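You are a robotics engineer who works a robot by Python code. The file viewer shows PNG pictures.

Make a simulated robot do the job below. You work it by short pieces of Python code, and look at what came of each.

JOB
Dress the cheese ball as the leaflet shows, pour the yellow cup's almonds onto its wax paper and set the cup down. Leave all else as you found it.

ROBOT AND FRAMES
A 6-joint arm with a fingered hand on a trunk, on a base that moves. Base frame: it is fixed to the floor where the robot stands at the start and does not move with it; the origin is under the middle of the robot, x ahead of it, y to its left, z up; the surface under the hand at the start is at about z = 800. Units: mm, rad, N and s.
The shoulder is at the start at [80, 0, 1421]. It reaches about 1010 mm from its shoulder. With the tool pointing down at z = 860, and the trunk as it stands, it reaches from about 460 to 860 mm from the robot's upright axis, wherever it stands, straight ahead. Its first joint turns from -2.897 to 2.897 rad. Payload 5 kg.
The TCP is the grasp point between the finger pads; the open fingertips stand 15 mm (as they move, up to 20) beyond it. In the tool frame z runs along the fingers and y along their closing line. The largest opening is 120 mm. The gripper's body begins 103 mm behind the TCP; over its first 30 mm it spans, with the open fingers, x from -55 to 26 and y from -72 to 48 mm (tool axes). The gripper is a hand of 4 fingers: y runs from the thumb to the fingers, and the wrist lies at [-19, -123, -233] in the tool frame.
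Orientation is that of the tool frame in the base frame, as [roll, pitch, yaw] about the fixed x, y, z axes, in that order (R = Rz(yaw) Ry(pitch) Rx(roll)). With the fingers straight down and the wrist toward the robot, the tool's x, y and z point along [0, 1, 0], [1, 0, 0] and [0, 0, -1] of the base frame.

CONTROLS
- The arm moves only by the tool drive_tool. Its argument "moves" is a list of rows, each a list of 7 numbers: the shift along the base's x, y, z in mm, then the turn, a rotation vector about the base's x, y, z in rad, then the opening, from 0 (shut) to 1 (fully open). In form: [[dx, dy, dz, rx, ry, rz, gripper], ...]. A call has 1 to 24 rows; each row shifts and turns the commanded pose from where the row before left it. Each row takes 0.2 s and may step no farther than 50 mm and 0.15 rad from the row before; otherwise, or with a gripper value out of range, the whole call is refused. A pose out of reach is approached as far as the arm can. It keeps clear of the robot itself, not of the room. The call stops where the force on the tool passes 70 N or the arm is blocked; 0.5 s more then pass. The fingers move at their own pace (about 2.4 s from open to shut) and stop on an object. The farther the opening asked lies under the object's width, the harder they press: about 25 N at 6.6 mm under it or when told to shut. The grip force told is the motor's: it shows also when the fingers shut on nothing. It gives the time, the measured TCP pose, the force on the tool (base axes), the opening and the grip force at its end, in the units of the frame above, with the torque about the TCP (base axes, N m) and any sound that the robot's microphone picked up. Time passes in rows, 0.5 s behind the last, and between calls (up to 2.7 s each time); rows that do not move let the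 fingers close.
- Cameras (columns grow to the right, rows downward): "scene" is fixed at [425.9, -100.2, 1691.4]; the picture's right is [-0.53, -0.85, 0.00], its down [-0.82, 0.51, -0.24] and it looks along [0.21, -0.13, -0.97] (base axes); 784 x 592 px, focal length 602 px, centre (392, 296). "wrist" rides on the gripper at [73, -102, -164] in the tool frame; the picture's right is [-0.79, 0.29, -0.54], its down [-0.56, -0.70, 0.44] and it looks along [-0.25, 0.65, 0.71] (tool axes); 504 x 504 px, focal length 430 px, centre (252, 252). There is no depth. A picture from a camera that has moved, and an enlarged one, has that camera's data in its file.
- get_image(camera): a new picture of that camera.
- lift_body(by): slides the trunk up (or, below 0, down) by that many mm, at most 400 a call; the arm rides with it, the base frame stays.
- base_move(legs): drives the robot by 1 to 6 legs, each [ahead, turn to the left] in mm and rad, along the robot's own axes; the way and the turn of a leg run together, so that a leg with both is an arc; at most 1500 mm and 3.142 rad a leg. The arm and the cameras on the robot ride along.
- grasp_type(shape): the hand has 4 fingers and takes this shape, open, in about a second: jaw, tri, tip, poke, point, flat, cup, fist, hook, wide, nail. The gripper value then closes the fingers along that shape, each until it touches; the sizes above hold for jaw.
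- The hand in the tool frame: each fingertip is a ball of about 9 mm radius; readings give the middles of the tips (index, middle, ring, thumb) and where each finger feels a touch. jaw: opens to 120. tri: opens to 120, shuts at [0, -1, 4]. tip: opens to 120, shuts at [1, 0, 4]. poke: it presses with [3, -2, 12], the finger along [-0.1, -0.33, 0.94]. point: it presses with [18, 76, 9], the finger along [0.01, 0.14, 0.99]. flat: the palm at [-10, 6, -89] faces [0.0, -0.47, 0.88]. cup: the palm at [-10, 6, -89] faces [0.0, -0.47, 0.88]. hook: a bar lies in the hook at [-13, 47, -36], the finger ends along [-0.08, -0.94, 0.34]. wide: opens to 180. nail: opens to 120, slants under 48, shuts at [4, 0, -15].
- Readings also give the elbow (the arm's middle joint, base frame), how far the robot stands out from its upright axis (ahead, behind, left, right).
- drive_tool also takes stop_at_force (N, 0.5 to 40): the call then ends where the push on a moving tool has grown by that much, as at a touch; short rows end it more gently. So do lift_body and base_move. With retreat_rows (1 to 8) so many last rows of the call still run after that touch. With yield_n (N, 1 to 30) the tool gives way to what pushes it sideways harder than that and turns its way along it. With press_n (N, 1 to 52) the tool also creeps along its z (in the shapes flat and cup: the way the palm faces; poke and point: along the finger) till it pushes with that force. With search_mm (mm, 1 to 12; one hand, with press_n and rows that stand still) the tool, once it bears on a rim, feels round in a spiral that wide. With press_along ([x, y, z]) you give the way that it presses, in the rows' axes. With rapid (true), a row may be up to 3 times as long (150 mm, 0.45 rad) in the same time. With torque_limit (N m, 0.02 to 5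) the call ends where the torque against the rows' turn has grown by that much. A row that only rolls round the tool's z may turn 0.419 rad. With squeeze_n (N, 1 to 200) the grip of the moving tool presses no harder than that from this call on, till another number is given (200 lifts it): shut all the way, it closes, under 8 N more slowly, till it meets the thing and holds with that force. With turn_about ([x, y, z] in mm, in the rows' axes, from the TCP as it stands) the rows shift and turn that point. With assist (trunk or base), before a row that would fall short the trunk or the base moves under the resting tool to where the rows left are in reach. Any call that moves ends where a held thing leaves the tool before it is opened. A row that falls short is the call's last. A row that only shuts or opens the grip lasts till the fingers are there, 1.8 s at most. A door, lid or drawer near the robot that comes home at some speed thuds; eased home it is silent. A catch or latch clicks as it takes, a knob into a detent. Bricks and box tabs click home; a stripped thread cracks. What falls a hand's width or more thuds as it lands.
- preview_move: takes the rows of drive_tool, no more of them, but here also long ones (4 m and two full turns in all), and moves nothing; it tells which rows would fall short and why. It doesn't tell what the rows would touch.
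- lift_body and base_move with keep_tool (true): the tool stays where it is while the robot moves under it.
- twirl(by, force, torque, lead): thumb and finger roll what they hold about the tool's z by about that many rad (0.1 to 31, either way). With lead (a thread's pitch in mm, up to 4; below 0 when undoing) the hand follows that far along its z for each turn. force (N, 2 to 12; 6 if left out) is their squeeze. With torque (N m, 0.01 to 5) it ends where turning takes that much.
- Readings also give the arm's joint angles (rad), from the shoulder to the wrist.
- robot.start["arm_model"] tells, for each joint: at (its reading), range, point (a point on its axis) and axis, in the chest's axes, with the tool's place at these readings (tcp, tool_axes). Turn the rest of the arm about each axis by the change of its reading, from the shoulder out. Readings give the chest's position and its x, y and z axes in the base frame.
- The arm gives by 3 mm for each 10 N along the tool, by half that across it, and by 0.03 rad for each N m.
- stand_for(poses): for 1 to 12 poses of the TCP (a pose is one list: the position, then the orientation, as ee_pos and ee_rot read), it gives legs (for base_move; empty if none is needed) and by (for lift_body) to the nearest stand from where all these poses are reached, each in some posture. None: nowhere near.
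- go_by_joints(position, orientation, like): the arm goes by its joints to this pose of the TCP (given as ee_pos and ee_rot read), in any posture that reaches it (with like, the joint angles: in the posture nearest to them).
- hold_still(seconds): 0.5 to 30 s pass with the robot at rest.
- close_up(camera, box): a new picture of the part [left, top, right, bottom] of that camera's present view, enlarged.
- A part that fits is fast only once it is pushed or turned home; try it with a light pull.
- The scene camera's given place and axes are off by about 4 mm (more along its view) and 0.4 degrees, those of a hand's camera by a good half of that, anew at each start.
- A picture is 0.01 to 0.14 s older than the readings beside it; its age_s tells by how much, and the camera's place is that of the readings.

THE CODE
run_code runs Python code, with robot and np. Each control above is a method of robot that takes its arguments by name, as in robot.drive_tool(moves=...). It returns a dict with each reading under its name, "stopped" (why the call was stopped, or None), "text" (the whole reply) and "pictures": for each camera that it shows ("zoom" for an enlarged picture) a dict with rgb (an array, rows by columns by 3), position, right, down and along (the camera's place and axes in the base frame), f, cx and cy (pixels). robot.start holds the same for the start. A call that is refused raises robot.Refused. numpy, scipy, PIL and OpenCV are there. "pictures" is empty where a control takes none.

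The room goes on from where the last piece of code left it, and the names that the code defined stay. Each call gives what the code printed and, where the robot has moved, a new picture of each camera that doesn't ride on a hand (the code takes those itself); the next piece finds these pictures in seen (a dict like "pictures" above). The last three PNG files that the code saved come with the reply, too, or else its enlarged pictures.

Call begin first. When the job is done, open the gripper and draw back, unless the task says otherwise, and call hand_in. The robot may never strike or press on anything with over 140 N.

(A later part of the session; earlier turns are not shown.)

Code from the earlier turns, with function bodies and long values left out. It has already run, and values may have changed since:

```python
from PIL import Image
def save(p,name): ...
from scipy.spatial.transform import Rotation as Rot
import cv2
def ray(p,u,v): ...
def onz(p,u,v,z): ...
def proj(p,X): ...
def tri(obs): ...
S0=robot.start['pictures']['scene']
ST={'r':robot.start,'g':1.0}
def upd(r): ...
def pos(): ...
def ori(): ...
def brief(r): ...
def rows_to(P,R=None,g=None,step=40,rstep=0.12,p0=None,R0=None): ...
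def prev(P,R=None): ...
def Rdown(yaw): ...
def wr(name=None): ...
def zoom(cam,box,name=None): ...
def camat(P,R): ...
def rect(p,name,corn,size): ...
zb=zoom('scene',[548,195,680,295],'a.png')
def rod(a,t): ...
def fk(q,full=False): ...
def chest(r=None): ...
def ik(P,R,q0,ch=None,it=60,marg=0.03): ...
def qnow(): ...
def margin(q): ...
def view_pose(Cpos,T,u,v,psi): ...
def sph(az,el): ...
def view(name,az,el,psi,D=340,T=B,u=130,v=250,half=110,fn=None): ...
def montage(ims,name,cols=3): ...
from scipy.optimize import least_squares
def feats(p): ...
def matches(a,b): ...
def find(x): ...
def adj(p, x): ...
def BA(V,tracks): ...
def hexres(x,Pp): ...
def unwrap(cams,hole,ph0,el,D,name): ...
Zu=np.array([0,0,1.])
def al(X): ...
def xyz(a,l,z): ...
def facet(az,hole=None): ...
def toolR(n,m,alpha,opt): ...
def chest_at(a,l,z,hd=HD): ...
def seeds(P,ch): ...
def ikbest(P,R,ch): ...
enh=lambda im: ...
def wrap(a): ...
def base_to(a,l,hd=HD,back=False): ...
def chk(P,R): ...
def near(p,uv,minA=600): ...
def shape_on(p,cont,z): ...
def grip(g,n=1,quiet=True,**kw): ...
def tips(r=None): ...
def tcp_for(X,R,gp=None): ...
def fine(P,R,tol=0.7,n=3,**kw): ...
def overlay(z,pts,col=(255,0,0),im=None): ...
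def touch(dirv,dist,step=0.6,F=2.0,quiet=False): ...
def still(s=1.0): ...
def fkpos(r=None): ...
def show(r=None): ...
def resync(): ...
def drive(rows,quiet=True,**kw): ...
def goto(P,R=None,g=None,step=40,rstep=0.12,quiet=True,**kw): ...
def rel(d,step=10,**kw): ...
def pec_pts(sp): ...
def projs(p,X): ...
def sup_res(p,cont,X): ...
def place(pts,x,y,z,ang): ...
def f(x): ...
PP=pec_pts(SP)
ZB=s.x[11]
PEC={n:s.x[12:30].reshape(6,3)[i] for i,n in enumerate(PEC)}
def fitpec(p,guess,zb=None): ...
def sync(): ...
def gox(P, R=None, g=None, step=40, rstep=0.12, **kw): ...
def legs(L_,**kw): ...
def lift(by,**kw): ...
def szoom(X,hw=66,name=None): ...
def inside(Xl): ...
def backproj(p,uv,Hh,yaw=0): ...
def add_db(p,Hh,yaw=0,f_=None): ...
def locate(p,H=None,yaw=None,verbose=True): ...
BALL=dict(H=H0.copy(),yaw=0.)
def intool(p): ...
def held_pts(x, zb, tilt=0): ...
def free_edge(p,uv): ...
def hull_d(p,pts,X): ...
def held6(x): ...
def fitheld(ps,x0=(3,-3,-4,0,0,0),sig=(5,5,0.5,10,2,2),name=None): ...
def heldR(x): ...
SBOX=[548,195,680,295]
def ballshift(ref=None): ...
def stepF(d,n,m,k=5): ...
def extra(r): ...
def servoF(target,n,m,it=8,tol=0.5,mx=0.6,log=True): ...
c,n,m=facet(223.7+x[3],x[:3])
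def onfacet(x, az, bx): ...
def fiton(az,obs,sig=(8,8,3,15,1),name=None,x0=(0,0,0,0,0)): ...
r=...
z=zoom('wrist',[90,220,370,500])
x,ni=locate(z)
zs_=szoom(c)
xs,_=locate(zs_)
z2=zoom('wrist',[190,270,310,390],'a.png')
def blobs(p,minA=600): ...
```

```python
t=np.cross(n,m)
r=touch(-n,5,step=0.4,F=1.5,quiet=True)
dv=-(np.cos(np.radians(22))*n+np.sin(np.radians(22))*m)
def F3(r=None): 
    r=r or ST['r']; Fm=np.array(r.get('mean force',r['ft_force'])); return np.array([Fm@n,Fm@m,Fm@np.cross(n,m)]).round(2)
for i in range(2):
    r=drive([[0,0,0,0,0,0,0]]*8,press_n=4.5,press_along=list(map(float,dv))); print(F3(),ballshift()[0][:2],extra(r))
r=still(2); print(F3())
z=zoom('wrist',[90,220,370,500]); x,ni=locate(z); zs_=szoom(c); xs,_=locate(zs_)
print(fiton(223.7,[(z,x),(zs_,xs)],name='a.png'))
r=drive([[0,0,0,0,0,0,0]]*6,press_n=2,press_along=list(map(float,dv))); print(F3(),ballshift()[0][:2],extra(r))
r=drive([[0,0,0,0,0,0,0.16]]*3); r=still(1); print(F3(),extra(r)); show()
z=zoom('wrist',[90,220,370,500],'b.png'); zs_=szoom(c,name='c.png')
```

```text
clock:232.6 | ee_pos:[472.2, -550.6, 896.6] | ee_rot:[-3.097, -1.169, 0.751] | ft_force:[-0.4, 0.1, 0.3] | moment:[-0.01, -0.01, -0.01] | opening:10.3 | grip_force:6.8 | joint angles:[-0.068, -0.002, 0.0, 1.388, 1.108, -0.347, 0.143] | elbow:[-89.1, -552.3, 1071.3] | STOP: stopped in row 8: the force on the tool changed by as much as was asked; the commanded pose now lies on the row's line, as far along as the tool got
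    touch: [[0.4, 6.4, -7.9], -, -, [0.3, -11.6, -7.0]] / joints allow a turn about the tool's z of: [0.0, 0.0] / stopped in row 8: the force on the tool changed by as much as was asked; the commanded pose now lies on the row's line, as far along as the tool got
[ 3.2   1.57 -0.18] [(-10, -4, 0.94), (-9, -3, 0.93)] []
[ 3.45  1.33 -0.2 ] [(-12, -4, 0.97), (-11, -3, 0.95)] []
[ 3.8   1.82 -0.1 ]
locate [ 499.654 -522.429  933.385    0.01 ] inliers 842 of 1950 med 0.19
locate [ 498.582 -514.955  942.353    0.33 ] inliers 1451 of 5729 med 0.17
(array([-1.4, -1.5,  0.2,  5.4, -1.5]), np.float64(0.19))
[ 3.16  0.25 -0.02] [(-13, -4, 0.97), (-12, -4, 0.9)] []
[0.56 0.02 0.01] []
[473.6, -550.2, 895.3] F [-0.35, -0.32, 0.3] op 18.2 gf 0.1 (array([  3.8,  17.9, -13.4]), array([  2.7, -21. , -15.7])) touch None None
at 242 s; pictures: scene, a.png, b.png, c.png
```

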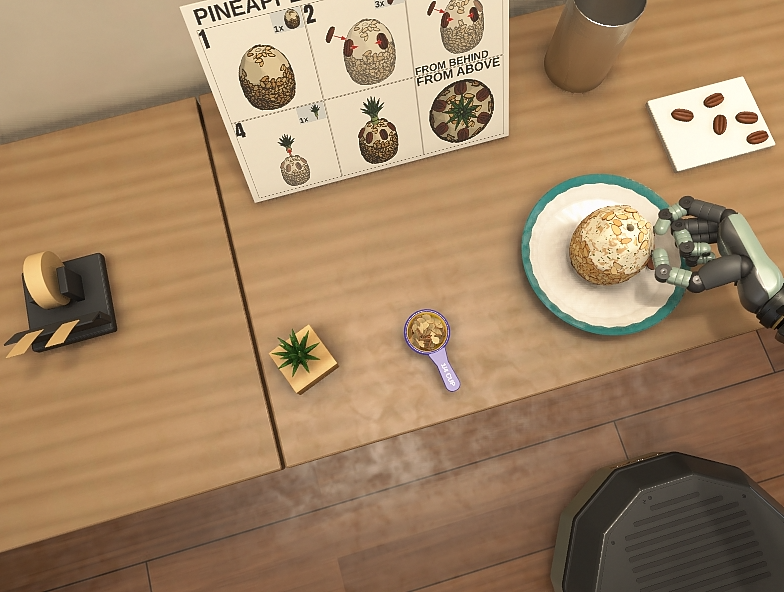

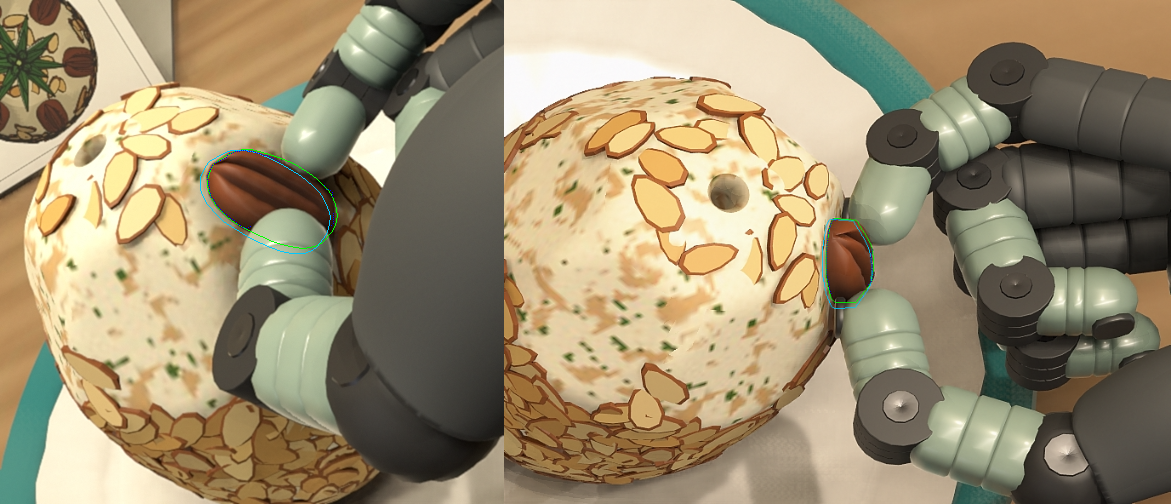

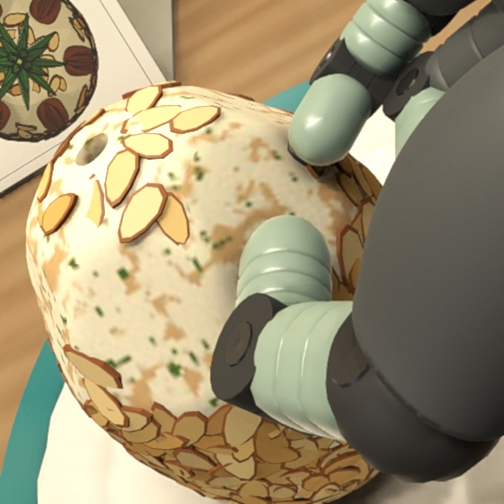

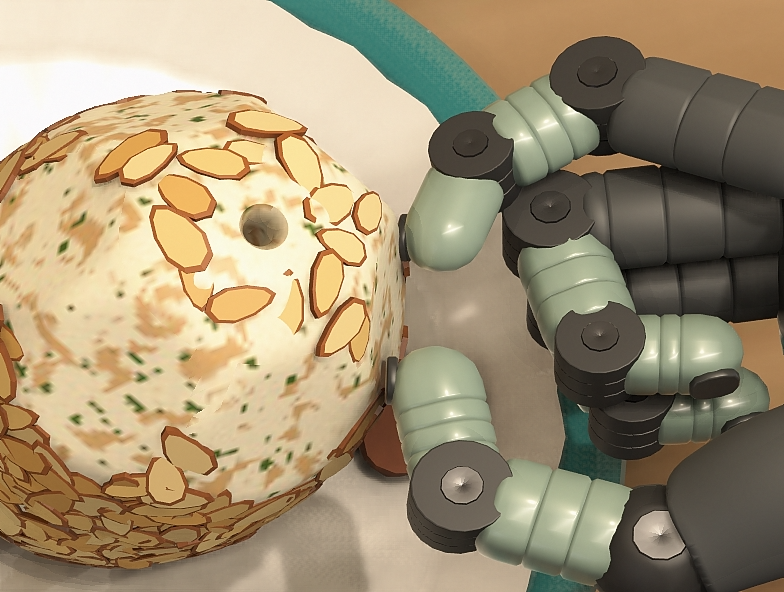

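```python
r=rel(n*40,step=10); r=rel([0,0,30])
BALL['H']=np.array([500,-522,934.])
Tp=np.array([455,-570,820.])
P,R=view_pose(Tp+300*sph(200,50),Tp,130,250,-0.5); print(P,chk(P,R)); r=goto(P,R,step=25); r=still(0.5)
w=wr('a.png'); q1=zoom('wrist',[20,140,240,360],'b.png')
zs_=szoom(Tp,name='c.png')
```

```text
[ 433.07  -643.843  919.406] (True, 0.71)
at 249 s; pictures: scene, a.png, b.png, c.png
```

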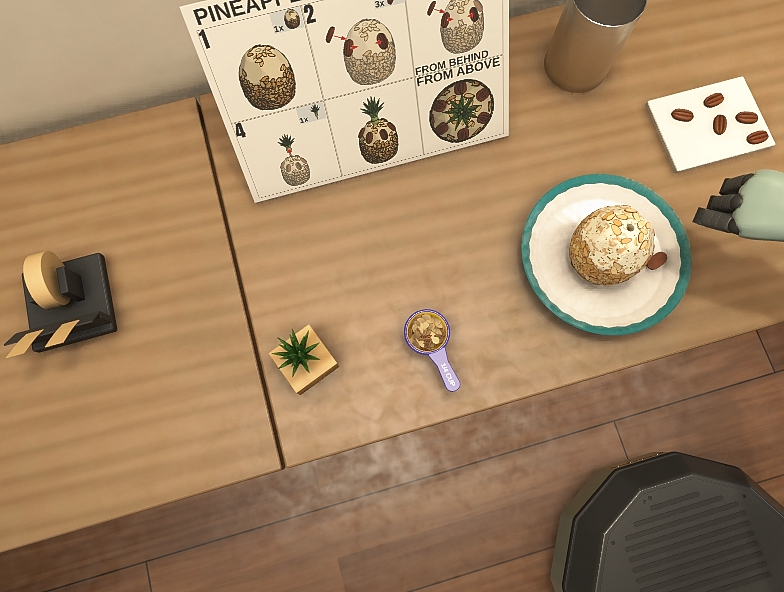

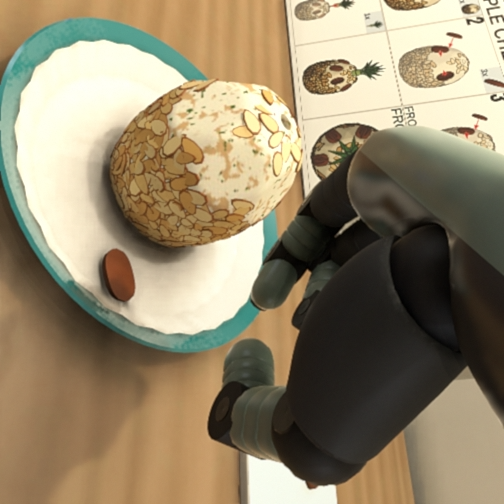

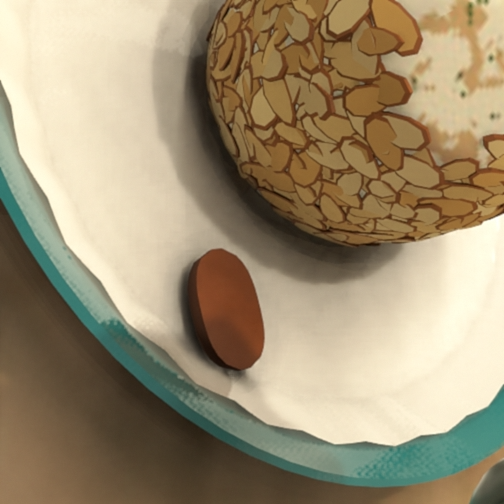

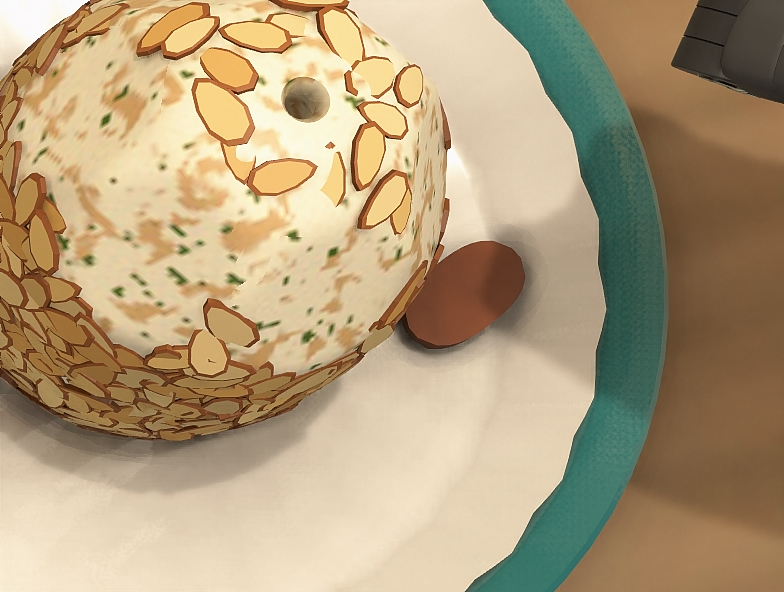

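```python
s1=robot.get_image(camera='scene')['pictures']['scene']
a=cv2.resize(S0['rgb'][165:345,510:700],None,fx=4,fy=4,interpolation=cv2.INTER_CUBIC); b=cv2.resize(s1['rgb'][165:345,510:700],None,fx=4,fy=4,interpolation=cv2.INTER_CUBIC)
znow=zoom('scene',SBOX)
d=np.clip(128+2*(znow['rgb'].astype(int)-zb['rgb'].astype(int)),0,255).astype(np.uint8); Image.fromarray(d).save('a.png')
zpl=zoom('scene',[490,166,724,343],'b.png')
def teal(p):
    im=p['rgb'].astype(int); m=((im[...,1]-im[...,0])>12)&((im[...,2]-im[...,0])>5)
    m=cv2.morphologyEx(m.astype(np.uint8),cv2.MORPH_OPEN,np.ones((3,3),np.uint8)); return m
m_=teal(zpl); cs,_=cv2.findContours(m_,cv2.RETR_EXTERNAL,cv2.CHAIN_APPROX_NONE); h=cv2.convexHull(max(cs,key=cv2.contourArea))[:,0,:]+.5
for zz in (815,820,825,830):
    Q=np.array([onz(zpl,u,v,zz)[:2] for u,v in h]); o=least_squares(lambda x:np.linalg.norm(Q-x[:2],axis=1)-x[2],[497,-523,120]); print(zz,o.x,np.std(o.fun))
```

```text
815 [ 499.017 -530.606  129.276] 0.18206134281329106
820 [ 498.6   -528.15   128.539] 0.18102265418473193
825 [ 498.183 -525.695  127.801] 0.17998396555617635
830 [ 497.766 -523.239  127.064] 0.17894527692762124
at 249 s; pictures: a.png, b.png
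```

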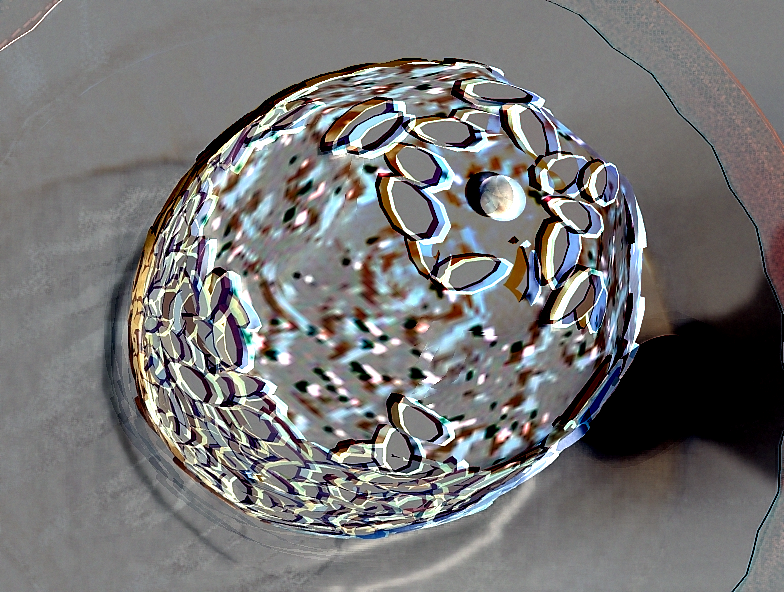

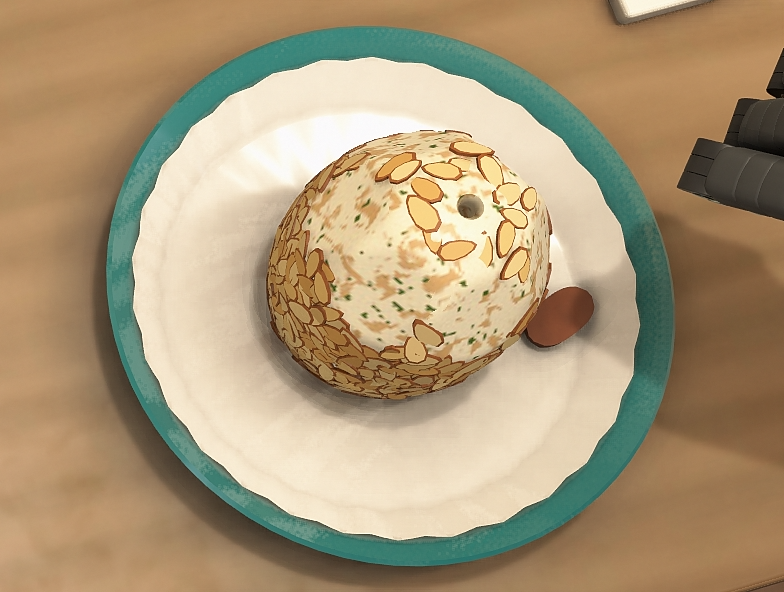

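```python
def blobs_board(p,minA=600):
    im=p['rgb'].astype(float); r_,g_,b_=im[...,0],im[...,1],im[...,2]
    m=((g_<0.66*r_)&(g_<125))|(im.sum(-1)<130)&(r_>1.3*g_)
    m=cv2.morphologyEx(m.astype(np.uint8),cv2.MORPH_CLOSE,np.ones((5,5),np.uint8))
    cs,_=cv2.findContours(m,cv2.RETR_EXTERNAL,cv2.CHAIN_APPROX_NONE); out=[]
    for c in cs:
        if cv2.contourArea(c)>minA:
            h=cv2.convexHull(c); Mo=cv2.moments(h); out.append((np.array([Mo['m10']/Mo['m00']+.5,Mo['m01']/Mo['m00']+.5]),c[:,0,:]+0.5))
    return out
def fitpec(p,guess,zb=None,pts=None):
    zb=ZB if zb is None else zb; pts=PP if pts is None else pts; uv=proj(p,[guess[0],guess[1],zb+4])
    c=min(blobs_board(p),key=lambda b:np.linalg.norm(b[0]-uv))[1]
    o=least_squares(lambda x:sup_res(p,c,place(pts,x[0],x[1],zb,x[2])),guess,loss='soft_l1',f_scale=0.3)
    return o.x,np.std(o.fun)
GPN=np.array([3.5,-1.0,-4.0])
def pickR(ang,alpha=0,opt=1):
    # ang: heading of tool x ; opt=1 hand leans toward +x, opt=-1 toward -x
    return toolR(Zu,sph(ang,0)*opt,alpha,opt)
def hover(pe,alpha=0,opt=1,g=0.25,name='a.png'):
    R=pickR(pe[2],alpha,opt); P=tcp_for([pe[0],pe[1],ZB+40],R,GPN)+pickR(pe[2]).apply([-22,-8,0])
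    r=goto(P+[0,0,50],R,g=g,step=30,rstep=0.1); r=goto(P,R,step=15); r=still(0.5)
    z=zoom('wrist',[90,230,330,470],name); pe2,e=fitpec(z,pe); sync(); print('pecan',pe2,e)
    return pe2
def descend(pe,alpha=0,opt=1,off=(0,0)):
    R=pickR(pe[2],alpha,opt); X=np.array([pe[0],pe[1],ZB])+pickR(pe[2]).apply([off[0],off[1],0])
    r=gox(tcp_for(X+[0,0,25],R,GPN),R,step=12); r=gox(tcp_for(X+[0,0,4],R,GPN),R,step=6,stop_at_force=3)
    r=touch([0,0,-1],9,step=0.4,F=2.0,quiet=True); r=still(1); show(); print('tool point z',(pos()+ori().apply(GPN))[2])
r=rel([0,0,60]); r=goto([480,-720,980],Rdown(-0.8)*Rot.from_rotvec([-0.3,0,0])); r=legs([[90,0]])
pe=hover(PEC['P1']); descend(pe)
z=zoom('wrist',[170,250,330,410],'b.png')
```

```text
base [  41.108 -558.512    0.   ] -16.04281826366305 None
pecan [ 619.312 -776.774   46.346] 0.12329257092954676
clock:264.8 | ee_pos:[616.0, -781.1, 807.0] | ee_rot:[-3.141, 0.004, 0.812] | ft_force:[-0.1, 1.0, 1.2] | moment:[0.01, 0.0, -0.01] | opening:30.4 | grip_force:0.1 | joint angles:[-0.037, 0.569, 0.0, 0.761, -0.428, -0.796, 0.731] | elbow:[202.5, -634.8, 1158.1] | STOP: stopped in row 16: the force on the tool changed by as much as was asked; the commanded pose now lies on the row's line, as far along as the tool got
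    touch: [[8.5, 19.0, -5.5], -, -, -] / joints allow a turn about the tool's z of: [0.349, -1.047] / stopped in row 16: the force on the tool changed by as much as was asked; the commanded pose now lies on the row's line, as far along as the tool got
[615.5, -779.7, 806.7] F [0.14, 0.28, 1.83] op 29.8 gf 0.0 (array([  3. ,  23.4, -14.5]), array([  3.2, -24.3, -16.5])) touch [[8.0, 19.2, -5.4], None, None, None] None
tool point z 810.686559983719
at 266 s; pictures: scene, a.png, b.png
```

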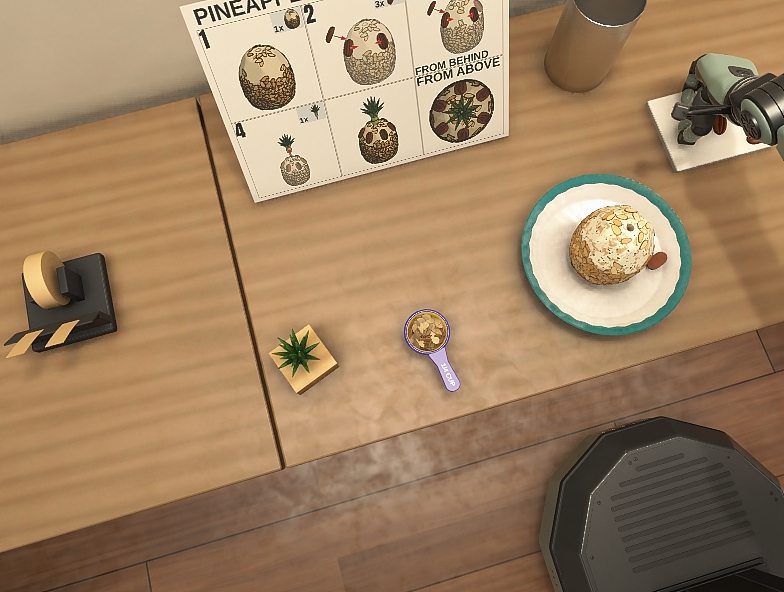

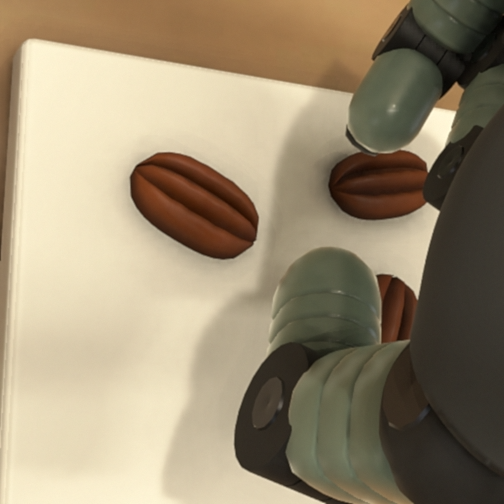

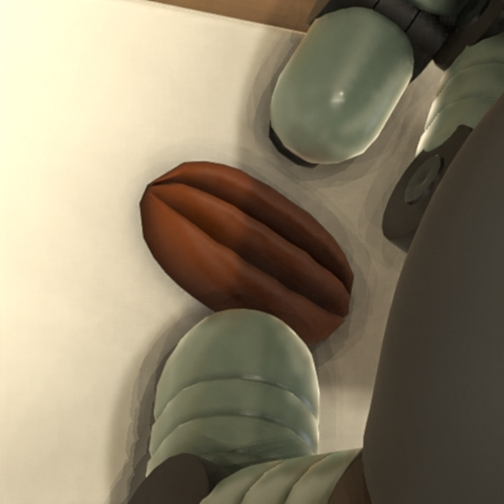

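```python
def pickR2(ang,alpha=0,opt=1,roll=2.5): return pickR(ang,alpha,opt)*Rot.from_euler('x',-roll,degrees=True)
Rt=pickR2(pe[2],8,-1); print('thumb lower?',Rt.apply([0,-20,0])[2],Rt.apply([0,20,0])[2],' +x side',Rt.apply([10,0,0])[2])
GPN=np.array([0.0,-1.5,-4.5])
def descend(pe,R,off=(0,0),first=25):
    X=np.array([pe[0],pe[1],ZB])+pickR(pe[2]).apply([off[0],off[1],0])
    r=gox(tcp_for(X+[0,0,first],R,GPN),R,step=12); r=gox(tcp_for(X+[0,0,3],R,GPN),R,step=6,stop_at_force=3)
    r=touch([0,0,-1],9,step=0.4,F=2.0,quiet=True); r=still(1); show(); print('tool point z',(pos()+ori().apply(GPN))[2])
r=rel([0,0,5]); descend(pe,Rt,first=6)
z=zoom('wrist',[170,250,330,410],'a.png')
```

```text
thumb lower? -0.8638977297192347 0.8638977297192347  +x side 1.3917310096006543
clock:271.1 | ee_pos:[621.1, -777.3, 806.5] | ee_rot:[3.092, -0.144, 0.815] | ft_force:[0.1, 0.5, 0.0] | moment:[0.0, 0.05, 0.0] | opening:31.6 | grip_force:0.0 | joint angles:[-0.002, 0.497, 0.0, 0.852, -0.312, -0.688, 0.702] | elbow:[175.8, -630.5, 1141.8] | STOP: stopped in row 13: the force on the tool changed by as much as was asked; the commanded pose now lies on the row's line, as far along as the tool got
    touch: [-, -, -, [-4.4, -28.4, -7.0]] / joints allow a turn about the tool's z of: [0.698, -1.047] / stopped in row 13: the force on the tool changed by as much as was asked; the commanded pose now lies on the row's line, as far along as the tool got
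[621.1, -777.5, 807.0] F [-0.28, -0.03, 0.72] op 31.1 gf 0.0 (array([  3. ,  23.4, -14.5]), array([  2.7, -25.5, -16.1])) touch [None, None, None, [-3.0, -28.9, -7.2]] None
tool point z 811.3743603681799
at 272 s; pictures: scene, a.png
```

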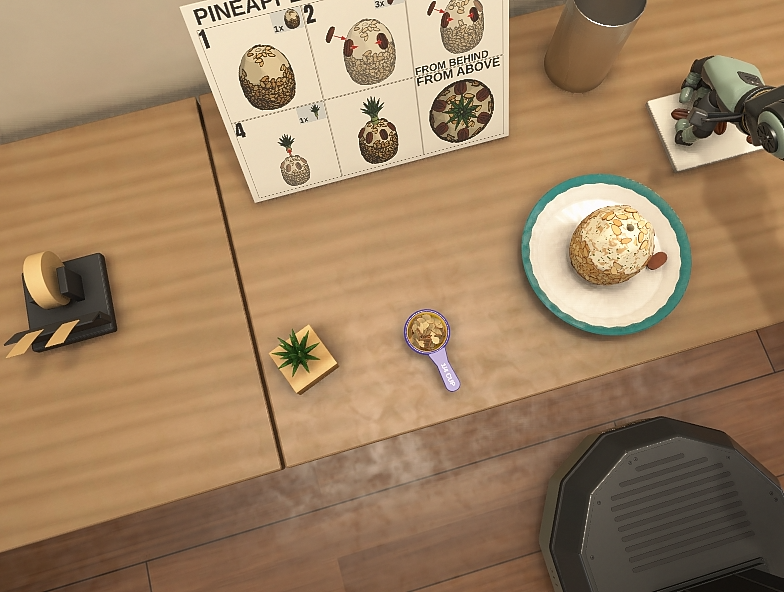

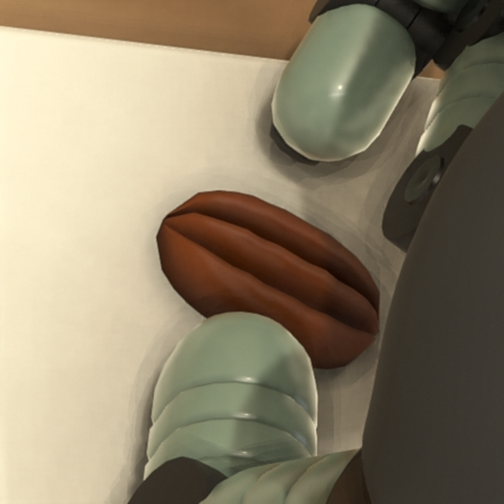

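```python
r=drive([[0,0,1.6,0,0,0,0.25],[0,0,0,0,0,0,0.25]]); show()
r=drive([[0,0,0,0,0,0,0.0]]*6,squeeze_n=7); r=still(0.5); show()
z1=zoom('wrist',[170,250,330,410])
r=drive([[0,0,0,0,0,0,0.0]]*4,squeeze_n=14); r=still(0.5); show()
z2=zoom('wrist',[170,250,330,410])
r=drive([[0,0,3,0,0,0,0.0]]*4); r=still(2); show()
z3=zoom('wrist',[170,250,330,410]); montage([z1['rgb'],z2['rgb'],z3['rgb']],'a.png',3)
print(fitheld([z3],x0=(0,-1.5,-3,0,8,2.5),sig=(5,5,1,10,10,3),name='b.png'))
```

```text
[621.1, -777.4, 807.8] F [0.3, 0.0, -0.5] op 31.1 gf 0.1 (array([  3. ,  23.4, -14.5]), array([  2.6, -25.1, -17.2])) touch None None
[621.3, -777.6, 808.0] F [-0.05, 0.12, 0.14] op 10.6 gf 7.1 (array([  4.9,  12.8, -13.9]), array([  3. , -18. , -15.9])) touch [[-0.5, 5.5, -6.9], None, None, [-2.1, -11.9, -5.5]] None
[621.3, -777.5, 808.2] F [-0.03, 0.14, 0.59] op 9.8 gf 13.6 (array([  4.9,  12.8, -13.9]), array([  1.9, -19.4, -16.8])) touch [[-1.0, 5.8, -7.1], None, None, [-1.4, -11.8, -6.2]] None
[620.3, -777.5, 818.6] F [0.16, 0.1, -0.03] op 9.7 gf 13.9 (array([  4.9,  12.8, -13.9]), array([  1.9, -19.4, -16.8])) touch [[-0.6, 5.7, -7.1], None, None, [-2.0, -11.9, -5.4]] None
(array([ 0.676, -1.027, -3.134, -3.692, -7.922,  3.642]), np.float64(0.09))
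at 280 s; pictures: scene, a.png, b.png
```

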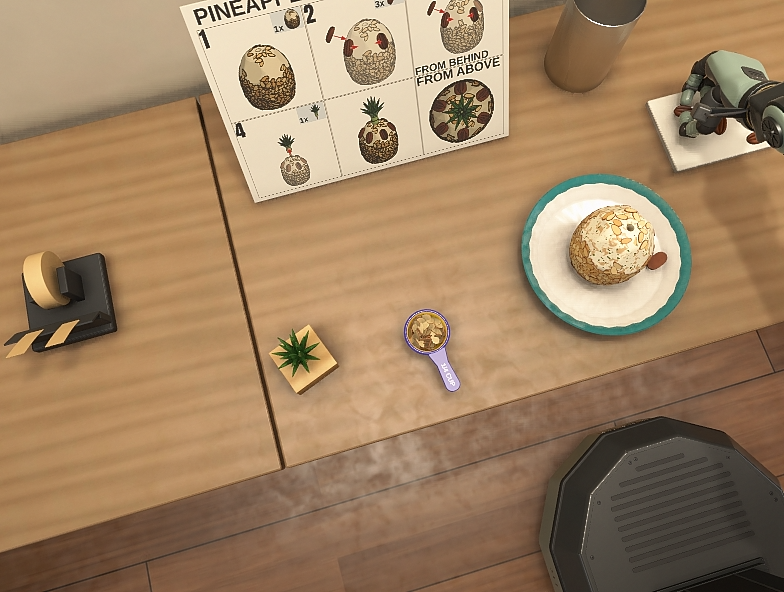

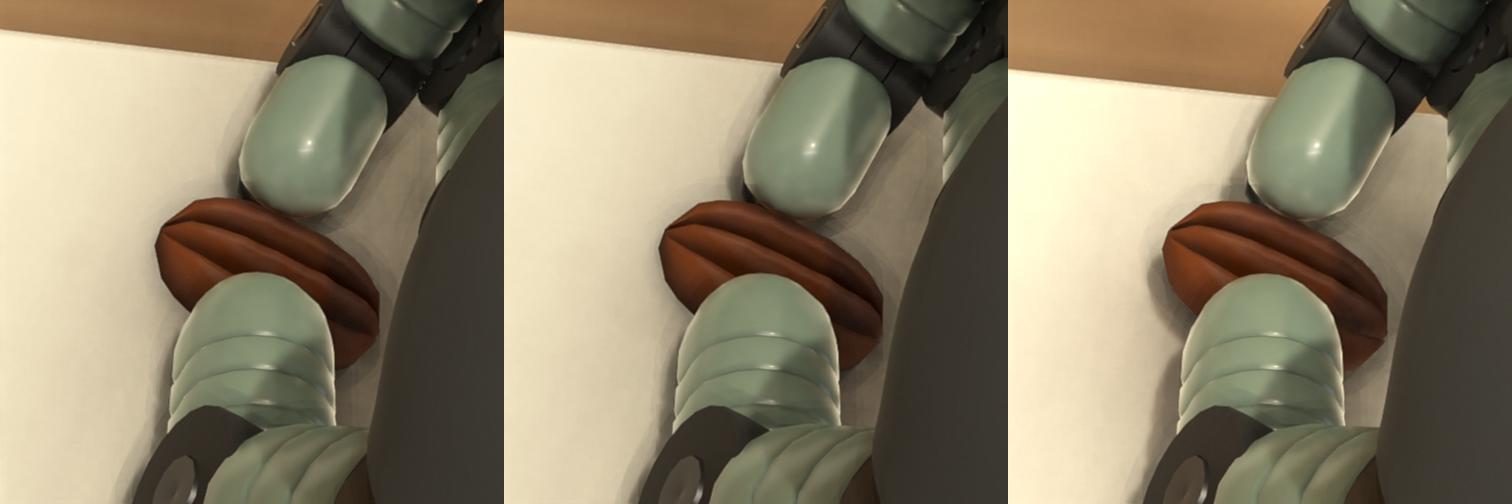

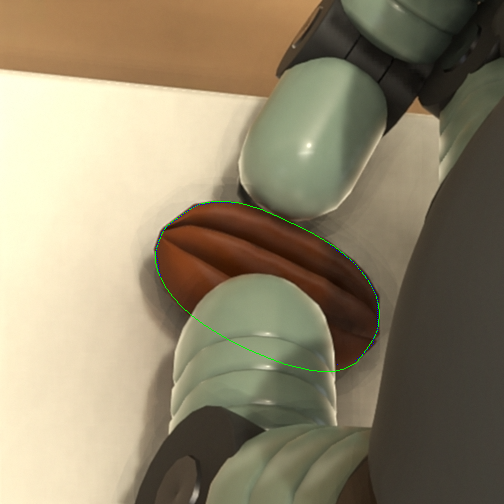

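```python
hx=np.array([0.7,-1.0,-3.1,-3,-8,3])
WB=[90,220,370,500]
def target(az,bx,hx,opt,dist):
    c,n,m=facet(az+bx[3],bx[:3]); R=toolR(n,m,0,opt)*heldR(hx).inv(); return tcp_for(c+dist*n,R,hx[:3]),R,c,n,m
def bxnow(): return np.r_[BALL['H'],BALL['yaw']]
def relocate(box=None,fn=None):
    z=zoom('wrist',box or WB,fn); x,ni=locate(z); assert ni>40; sync(); BALL['H']=x[:3].copy(); BALL['yaw']=x[3]; return z,x
def approach(az,hx,opt):
    global c,n,m
    for dist,st in [(8,8),(3.5,3)]:
        z,x=relocate(); P,R,c,n,m=target(az,x,hx,opt,dist); r=gox(P,R,step=st,stop_at_force=3); r=still(0.5)
    r=touch(-n,9,step=0.4,F=1.8,quiet=True); r=still(1); print(F3())
    z,x=relocate(); c,n,m=facet(az+x[3],x[:3]); d=pos()+ori().apply(hx[:3])-c; print('off n,m,t',d@n,d@m,d@np.cross(n,m)); return z,x
r=rel([0,0,140],step=20); r=legs([[-100,0]])
P,R,c,n,m=target(223.7,bxnow(),hx,1,35); print(chk(P,R),ik(P,R,qnow())[0])
r=goto(P+[0,-40,50],R,step=25,rstep=0.08); r=goto(P,R,step=15); r=still(0.5)
z,x=approach(223.7,hx,1)
zs_=szoom(c); xs,_=locate(zs_); print(fiton(223.7,[(z,x),(zs_,xs)],name='a.png')); zs2=szoom(c,hw=40,name='b.png')
```

```text
base [ -61.03  -561.603    0.   ] -16.32929716122846 None
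(True, 1.07) [-0.063 -0.049  0.     1.5    0.826 -0.301  0.471]
locate [ 499.081 -521.55   934.26     0.056] inliers 1272 of 2366 med 0.19
locate [ 501.342 -522.696  933.704   -0.   ] inliers 1016 of 2080 med 0.2
clock:294.3 | ee_pos:[473.8, -549.3, 905.9] | ee_rot:[-3.078, -1.184, 0.633] | ft_force:[-1.9, -0.2, -0.6] | moment:[-0.01, 0.02, 0.0] | opening:8.1 | grip_force:14.5 | joint angles:[-0.131, 0.002, 0.0, 1.401, 0.794, -0.222, 0.517] | elbow:[-100.2, -548.9, 1070.2] | STOP: stopped in row 10: the force on the tool changed by as much as was asked; the commanded pose now lies on the row's line, as far along as the tool got
    touch: [[-1.1, 5.7, -6.5], -, -, [-1.6, -12.4, -6.2]] / joints allow a turn about the tool's z of: [0.0, 0.0] / stopped in row 10: the force on the tool changed by as much as was asked; the commanded pose now lies on the row's line, as far along as the tool got
[1.07 0.27 0.12]
locate [ 499.521 -522.208  934.473   -0.478] inliers 810 of 1851 med 0.21
off n,m,t 0.11679376126078532 0.00964284946183982 -0.8650156229453175
locate [ 498.542 -515.096  942.197    0.027] inliers 1347 of 5332 med 0.17
(array([-0.1,  0. ,  0.6, -1.1, -0.6]), np.float64(0.16))
at 295 s; pictures: scene, a.png, b.png
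```

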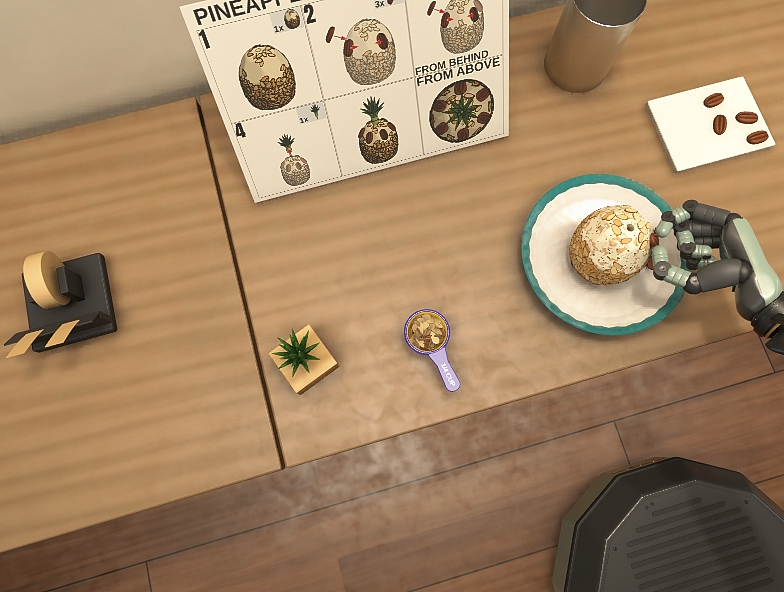

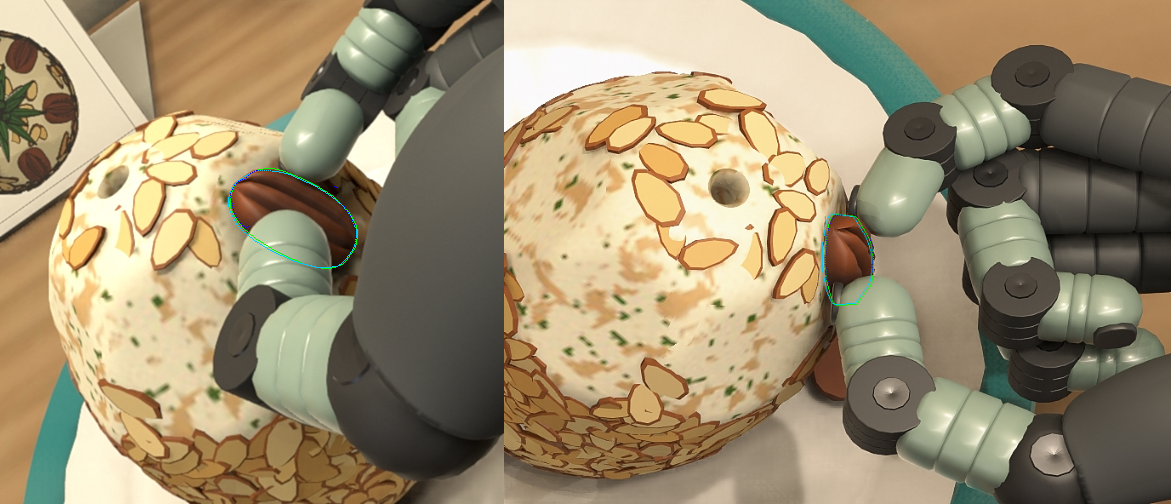

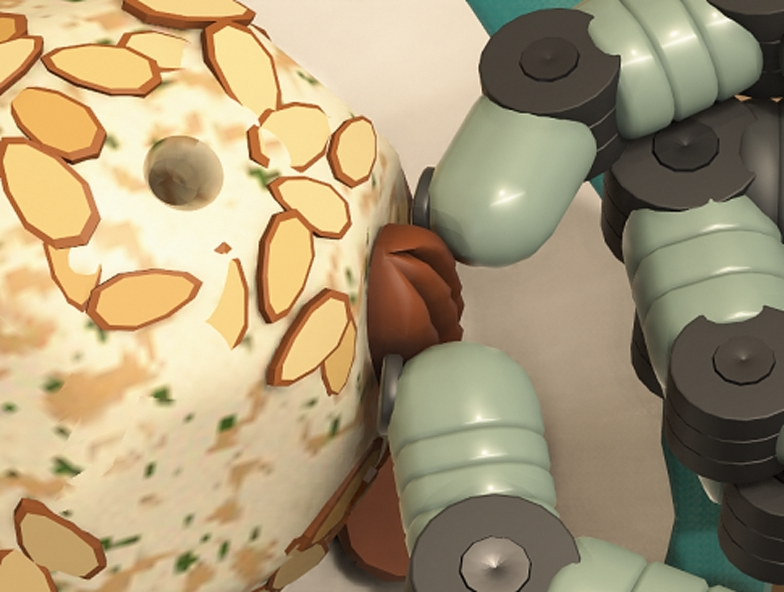

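```python
def pdir(deg): return [float(v) for v in -(np.cos(np.radians(deg))*n+np.sin(np.radians(deg))*m)]
ims=[]
for Fp in (4,6,8,10):
    r=drive([[0,0,0,0,0,0,0]]*8,press_n=Fp,press_along=pdir(33)); f3=F3()
    print(Fp,f3,'h %.1f v %.1f'%(.866*f3[0]-.5*f3[1],.5*f3[0]+.866*f3[1]),r['opening'],r['touch'],ballshift()[0][:2],extra(r))
    ims.append(zoom('scene',[620,215,690,268])['rgb'])
    if r['stopped']: break
montage(ims,'b.png',2)
z,x=relocate(); zs_=szoom(c); xs,_=locate(zs_); print(fiton(223.7,[(z,x),(zs_,xs)],name='a.png'))
```

```text
4 [ 2.93  1.15 -0.19] h 2.0 v 2.5 8.5 [[-0.6, 6.2, -5.5], None, None, [-2.2, -12.3, -5.8]] [(-12, -4, 0.96), (-11, -4, 0.93)] []
6 [ 5.04  2.4  -0.24] h 3.2 v 4.6 8.6 [[-1.0, 6.2, -6.0], None, None, [-0.3, -13.1, -6.1]] [(-13, -4, 0.96), (-13, -5, 0.9)] []
8 [ 6.2   4.17 -0.29] h 3.3 v 6.7 8.8 [[-0.5, 6.0, -6.0], None, None, [-1.6, -13.3, -5.9]] [(-13, -4, 0.95), (-13, -5, 0.92)] []
10 [7.2  6.24 0.76] h 3.1 v 9.0 9.2 [[-0.9, 4.7, -5.9], None, None, [-0.6, -12.7, -6.0]] [(-14, -4, 0.92), (-13, -5, 0.93)] []
locate [ 499.717 -522.337  933.958   -0.413] inliers 797 of 1818 med 0.22
locate [ 498.825 -514.689  942.391   -0.087] inliers 1351 of 5450 med 0.17
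(array([-0.4, -0.1,  0.3, -0.7, -1.2]), np.float64(0.15))
at 302 s; pictures: scene, b.png, a.png
```

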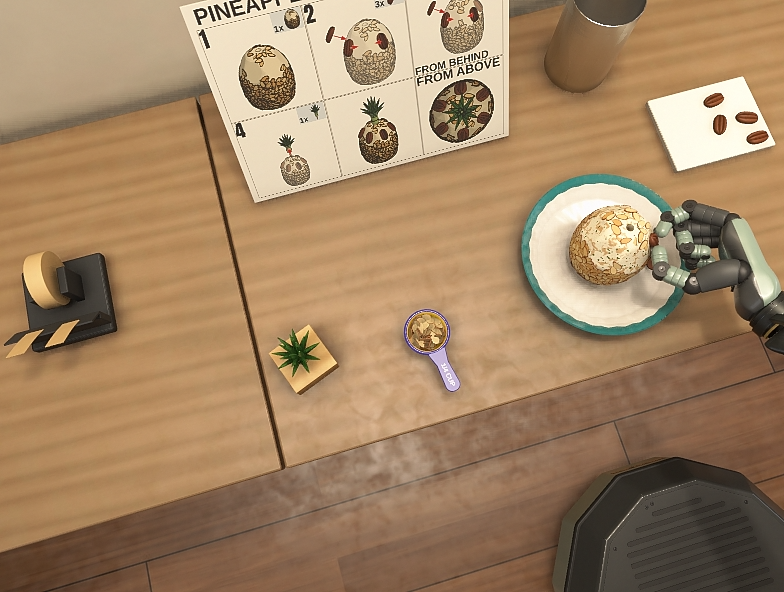

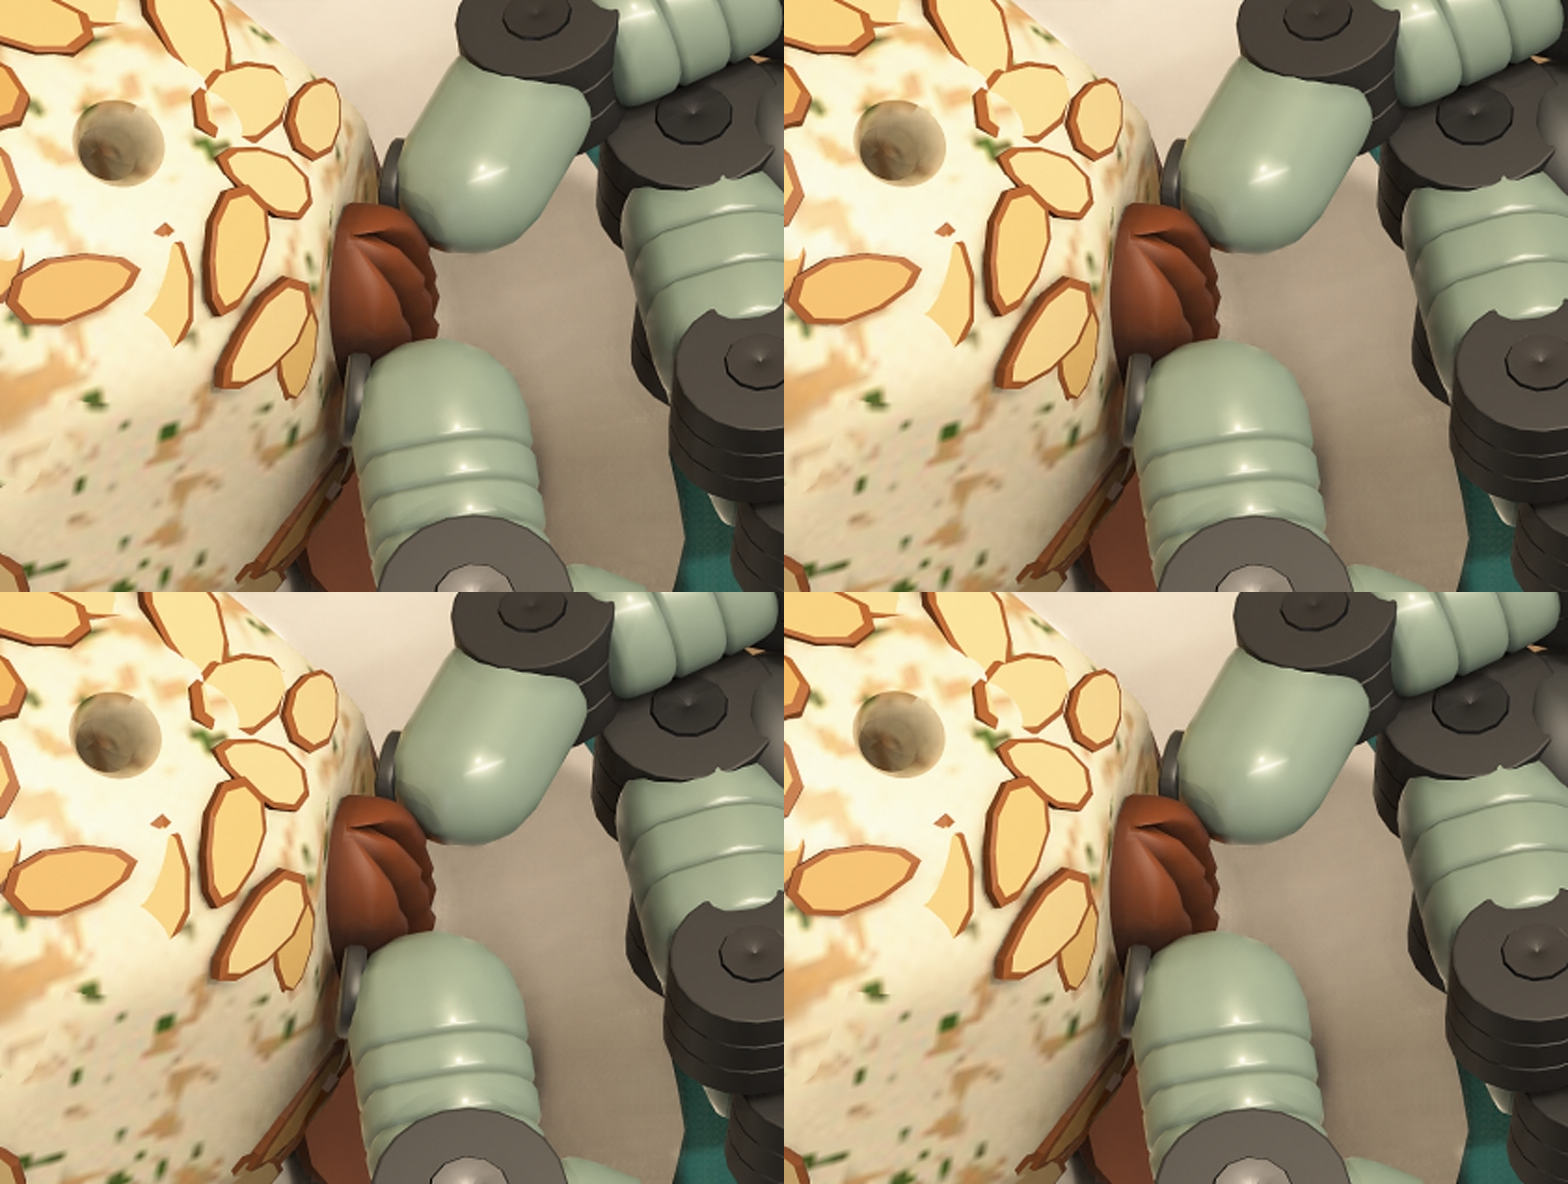

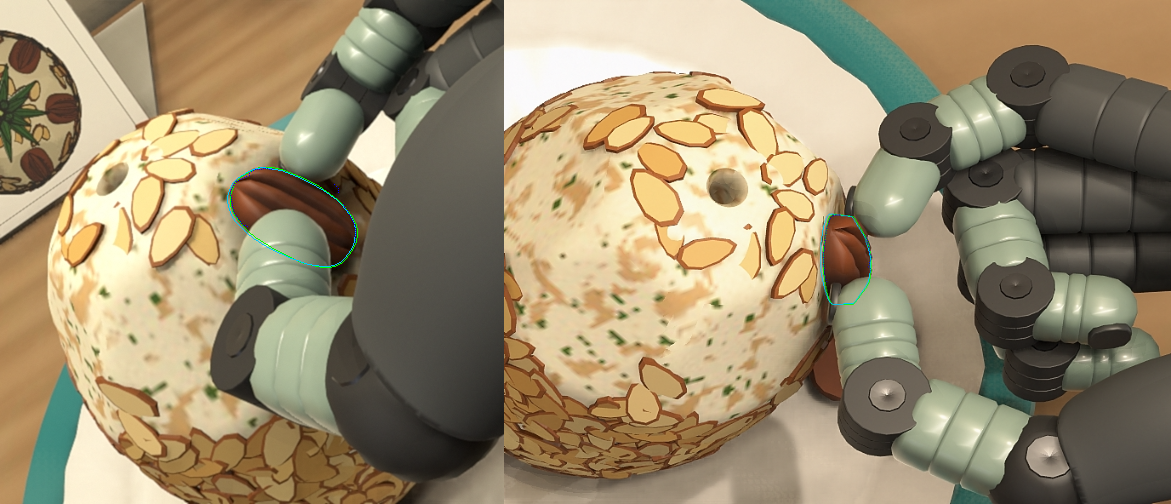

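```python
def gapnow():
    z,x=relocate(); c,n,m=facet(AZ+x[3],x[:3]); d=pos()+ori().apply(hx[:3])-c; return np.array([d@n,d@m,d@np.cross(n,m)]).round(1)
AZ=223.7
def pulltest(k=10,lim=-0.7):
    f3=servoF((0.8,0,0),n,m,it=7,mx=0.9,log=False,tol=0.7); print('unloaded',f3.round(2))
    for i in range(k):
        f3,r=stepF(n*0.3-m*np.clip(-f3[1]/6,-.2,.2),n,m); print(i,f3.round(2),r['opening'],ballshift()[0][:1],r['stopped'],extra(r))
        if f3[0]<lim: break
    print('gap',gapnow())
pulltest(8)
zs2=szoom(c,hw=40,name='b.png')
```

```text
unloaded [ 0.5  -0.38 -0.31]
0 [0.12 0.02 0.21] 8.0 [(-15, -4, 0.95)] None []
1 [ 0.1  -0.12 -0.2 ] 8.1 [(-15, -4, 0.95)] None []
2 [-0.15 -0.01 -0.12] 8.3 [(-15, -4, 0.95)] None []
3 [ 0.1   0.11 -0.16] 8.3 [(-15, -4, 0.95)] None []
4 [-0.   -0.17  0.04] 8.2 [(-15, -4, 0.95)] None []
5 [ 0.   -0.17 -0.09] 8.2 [(-15, -4, 0.95)] None []
6 [-0.11 -0.06  0.13] 8.2 [(-15, -4, 0.95)] None []
7 [-0.34 -0.07  0.21] 8.2 [(-15, -4, 0.95)] None []
locate [ 500.998 -523.068  933.469   -0.383] inliers 897 of 1929 med 0.21
gap [1.1 1.3 1. ]
at 321 s; pictures: scene, b.png
```

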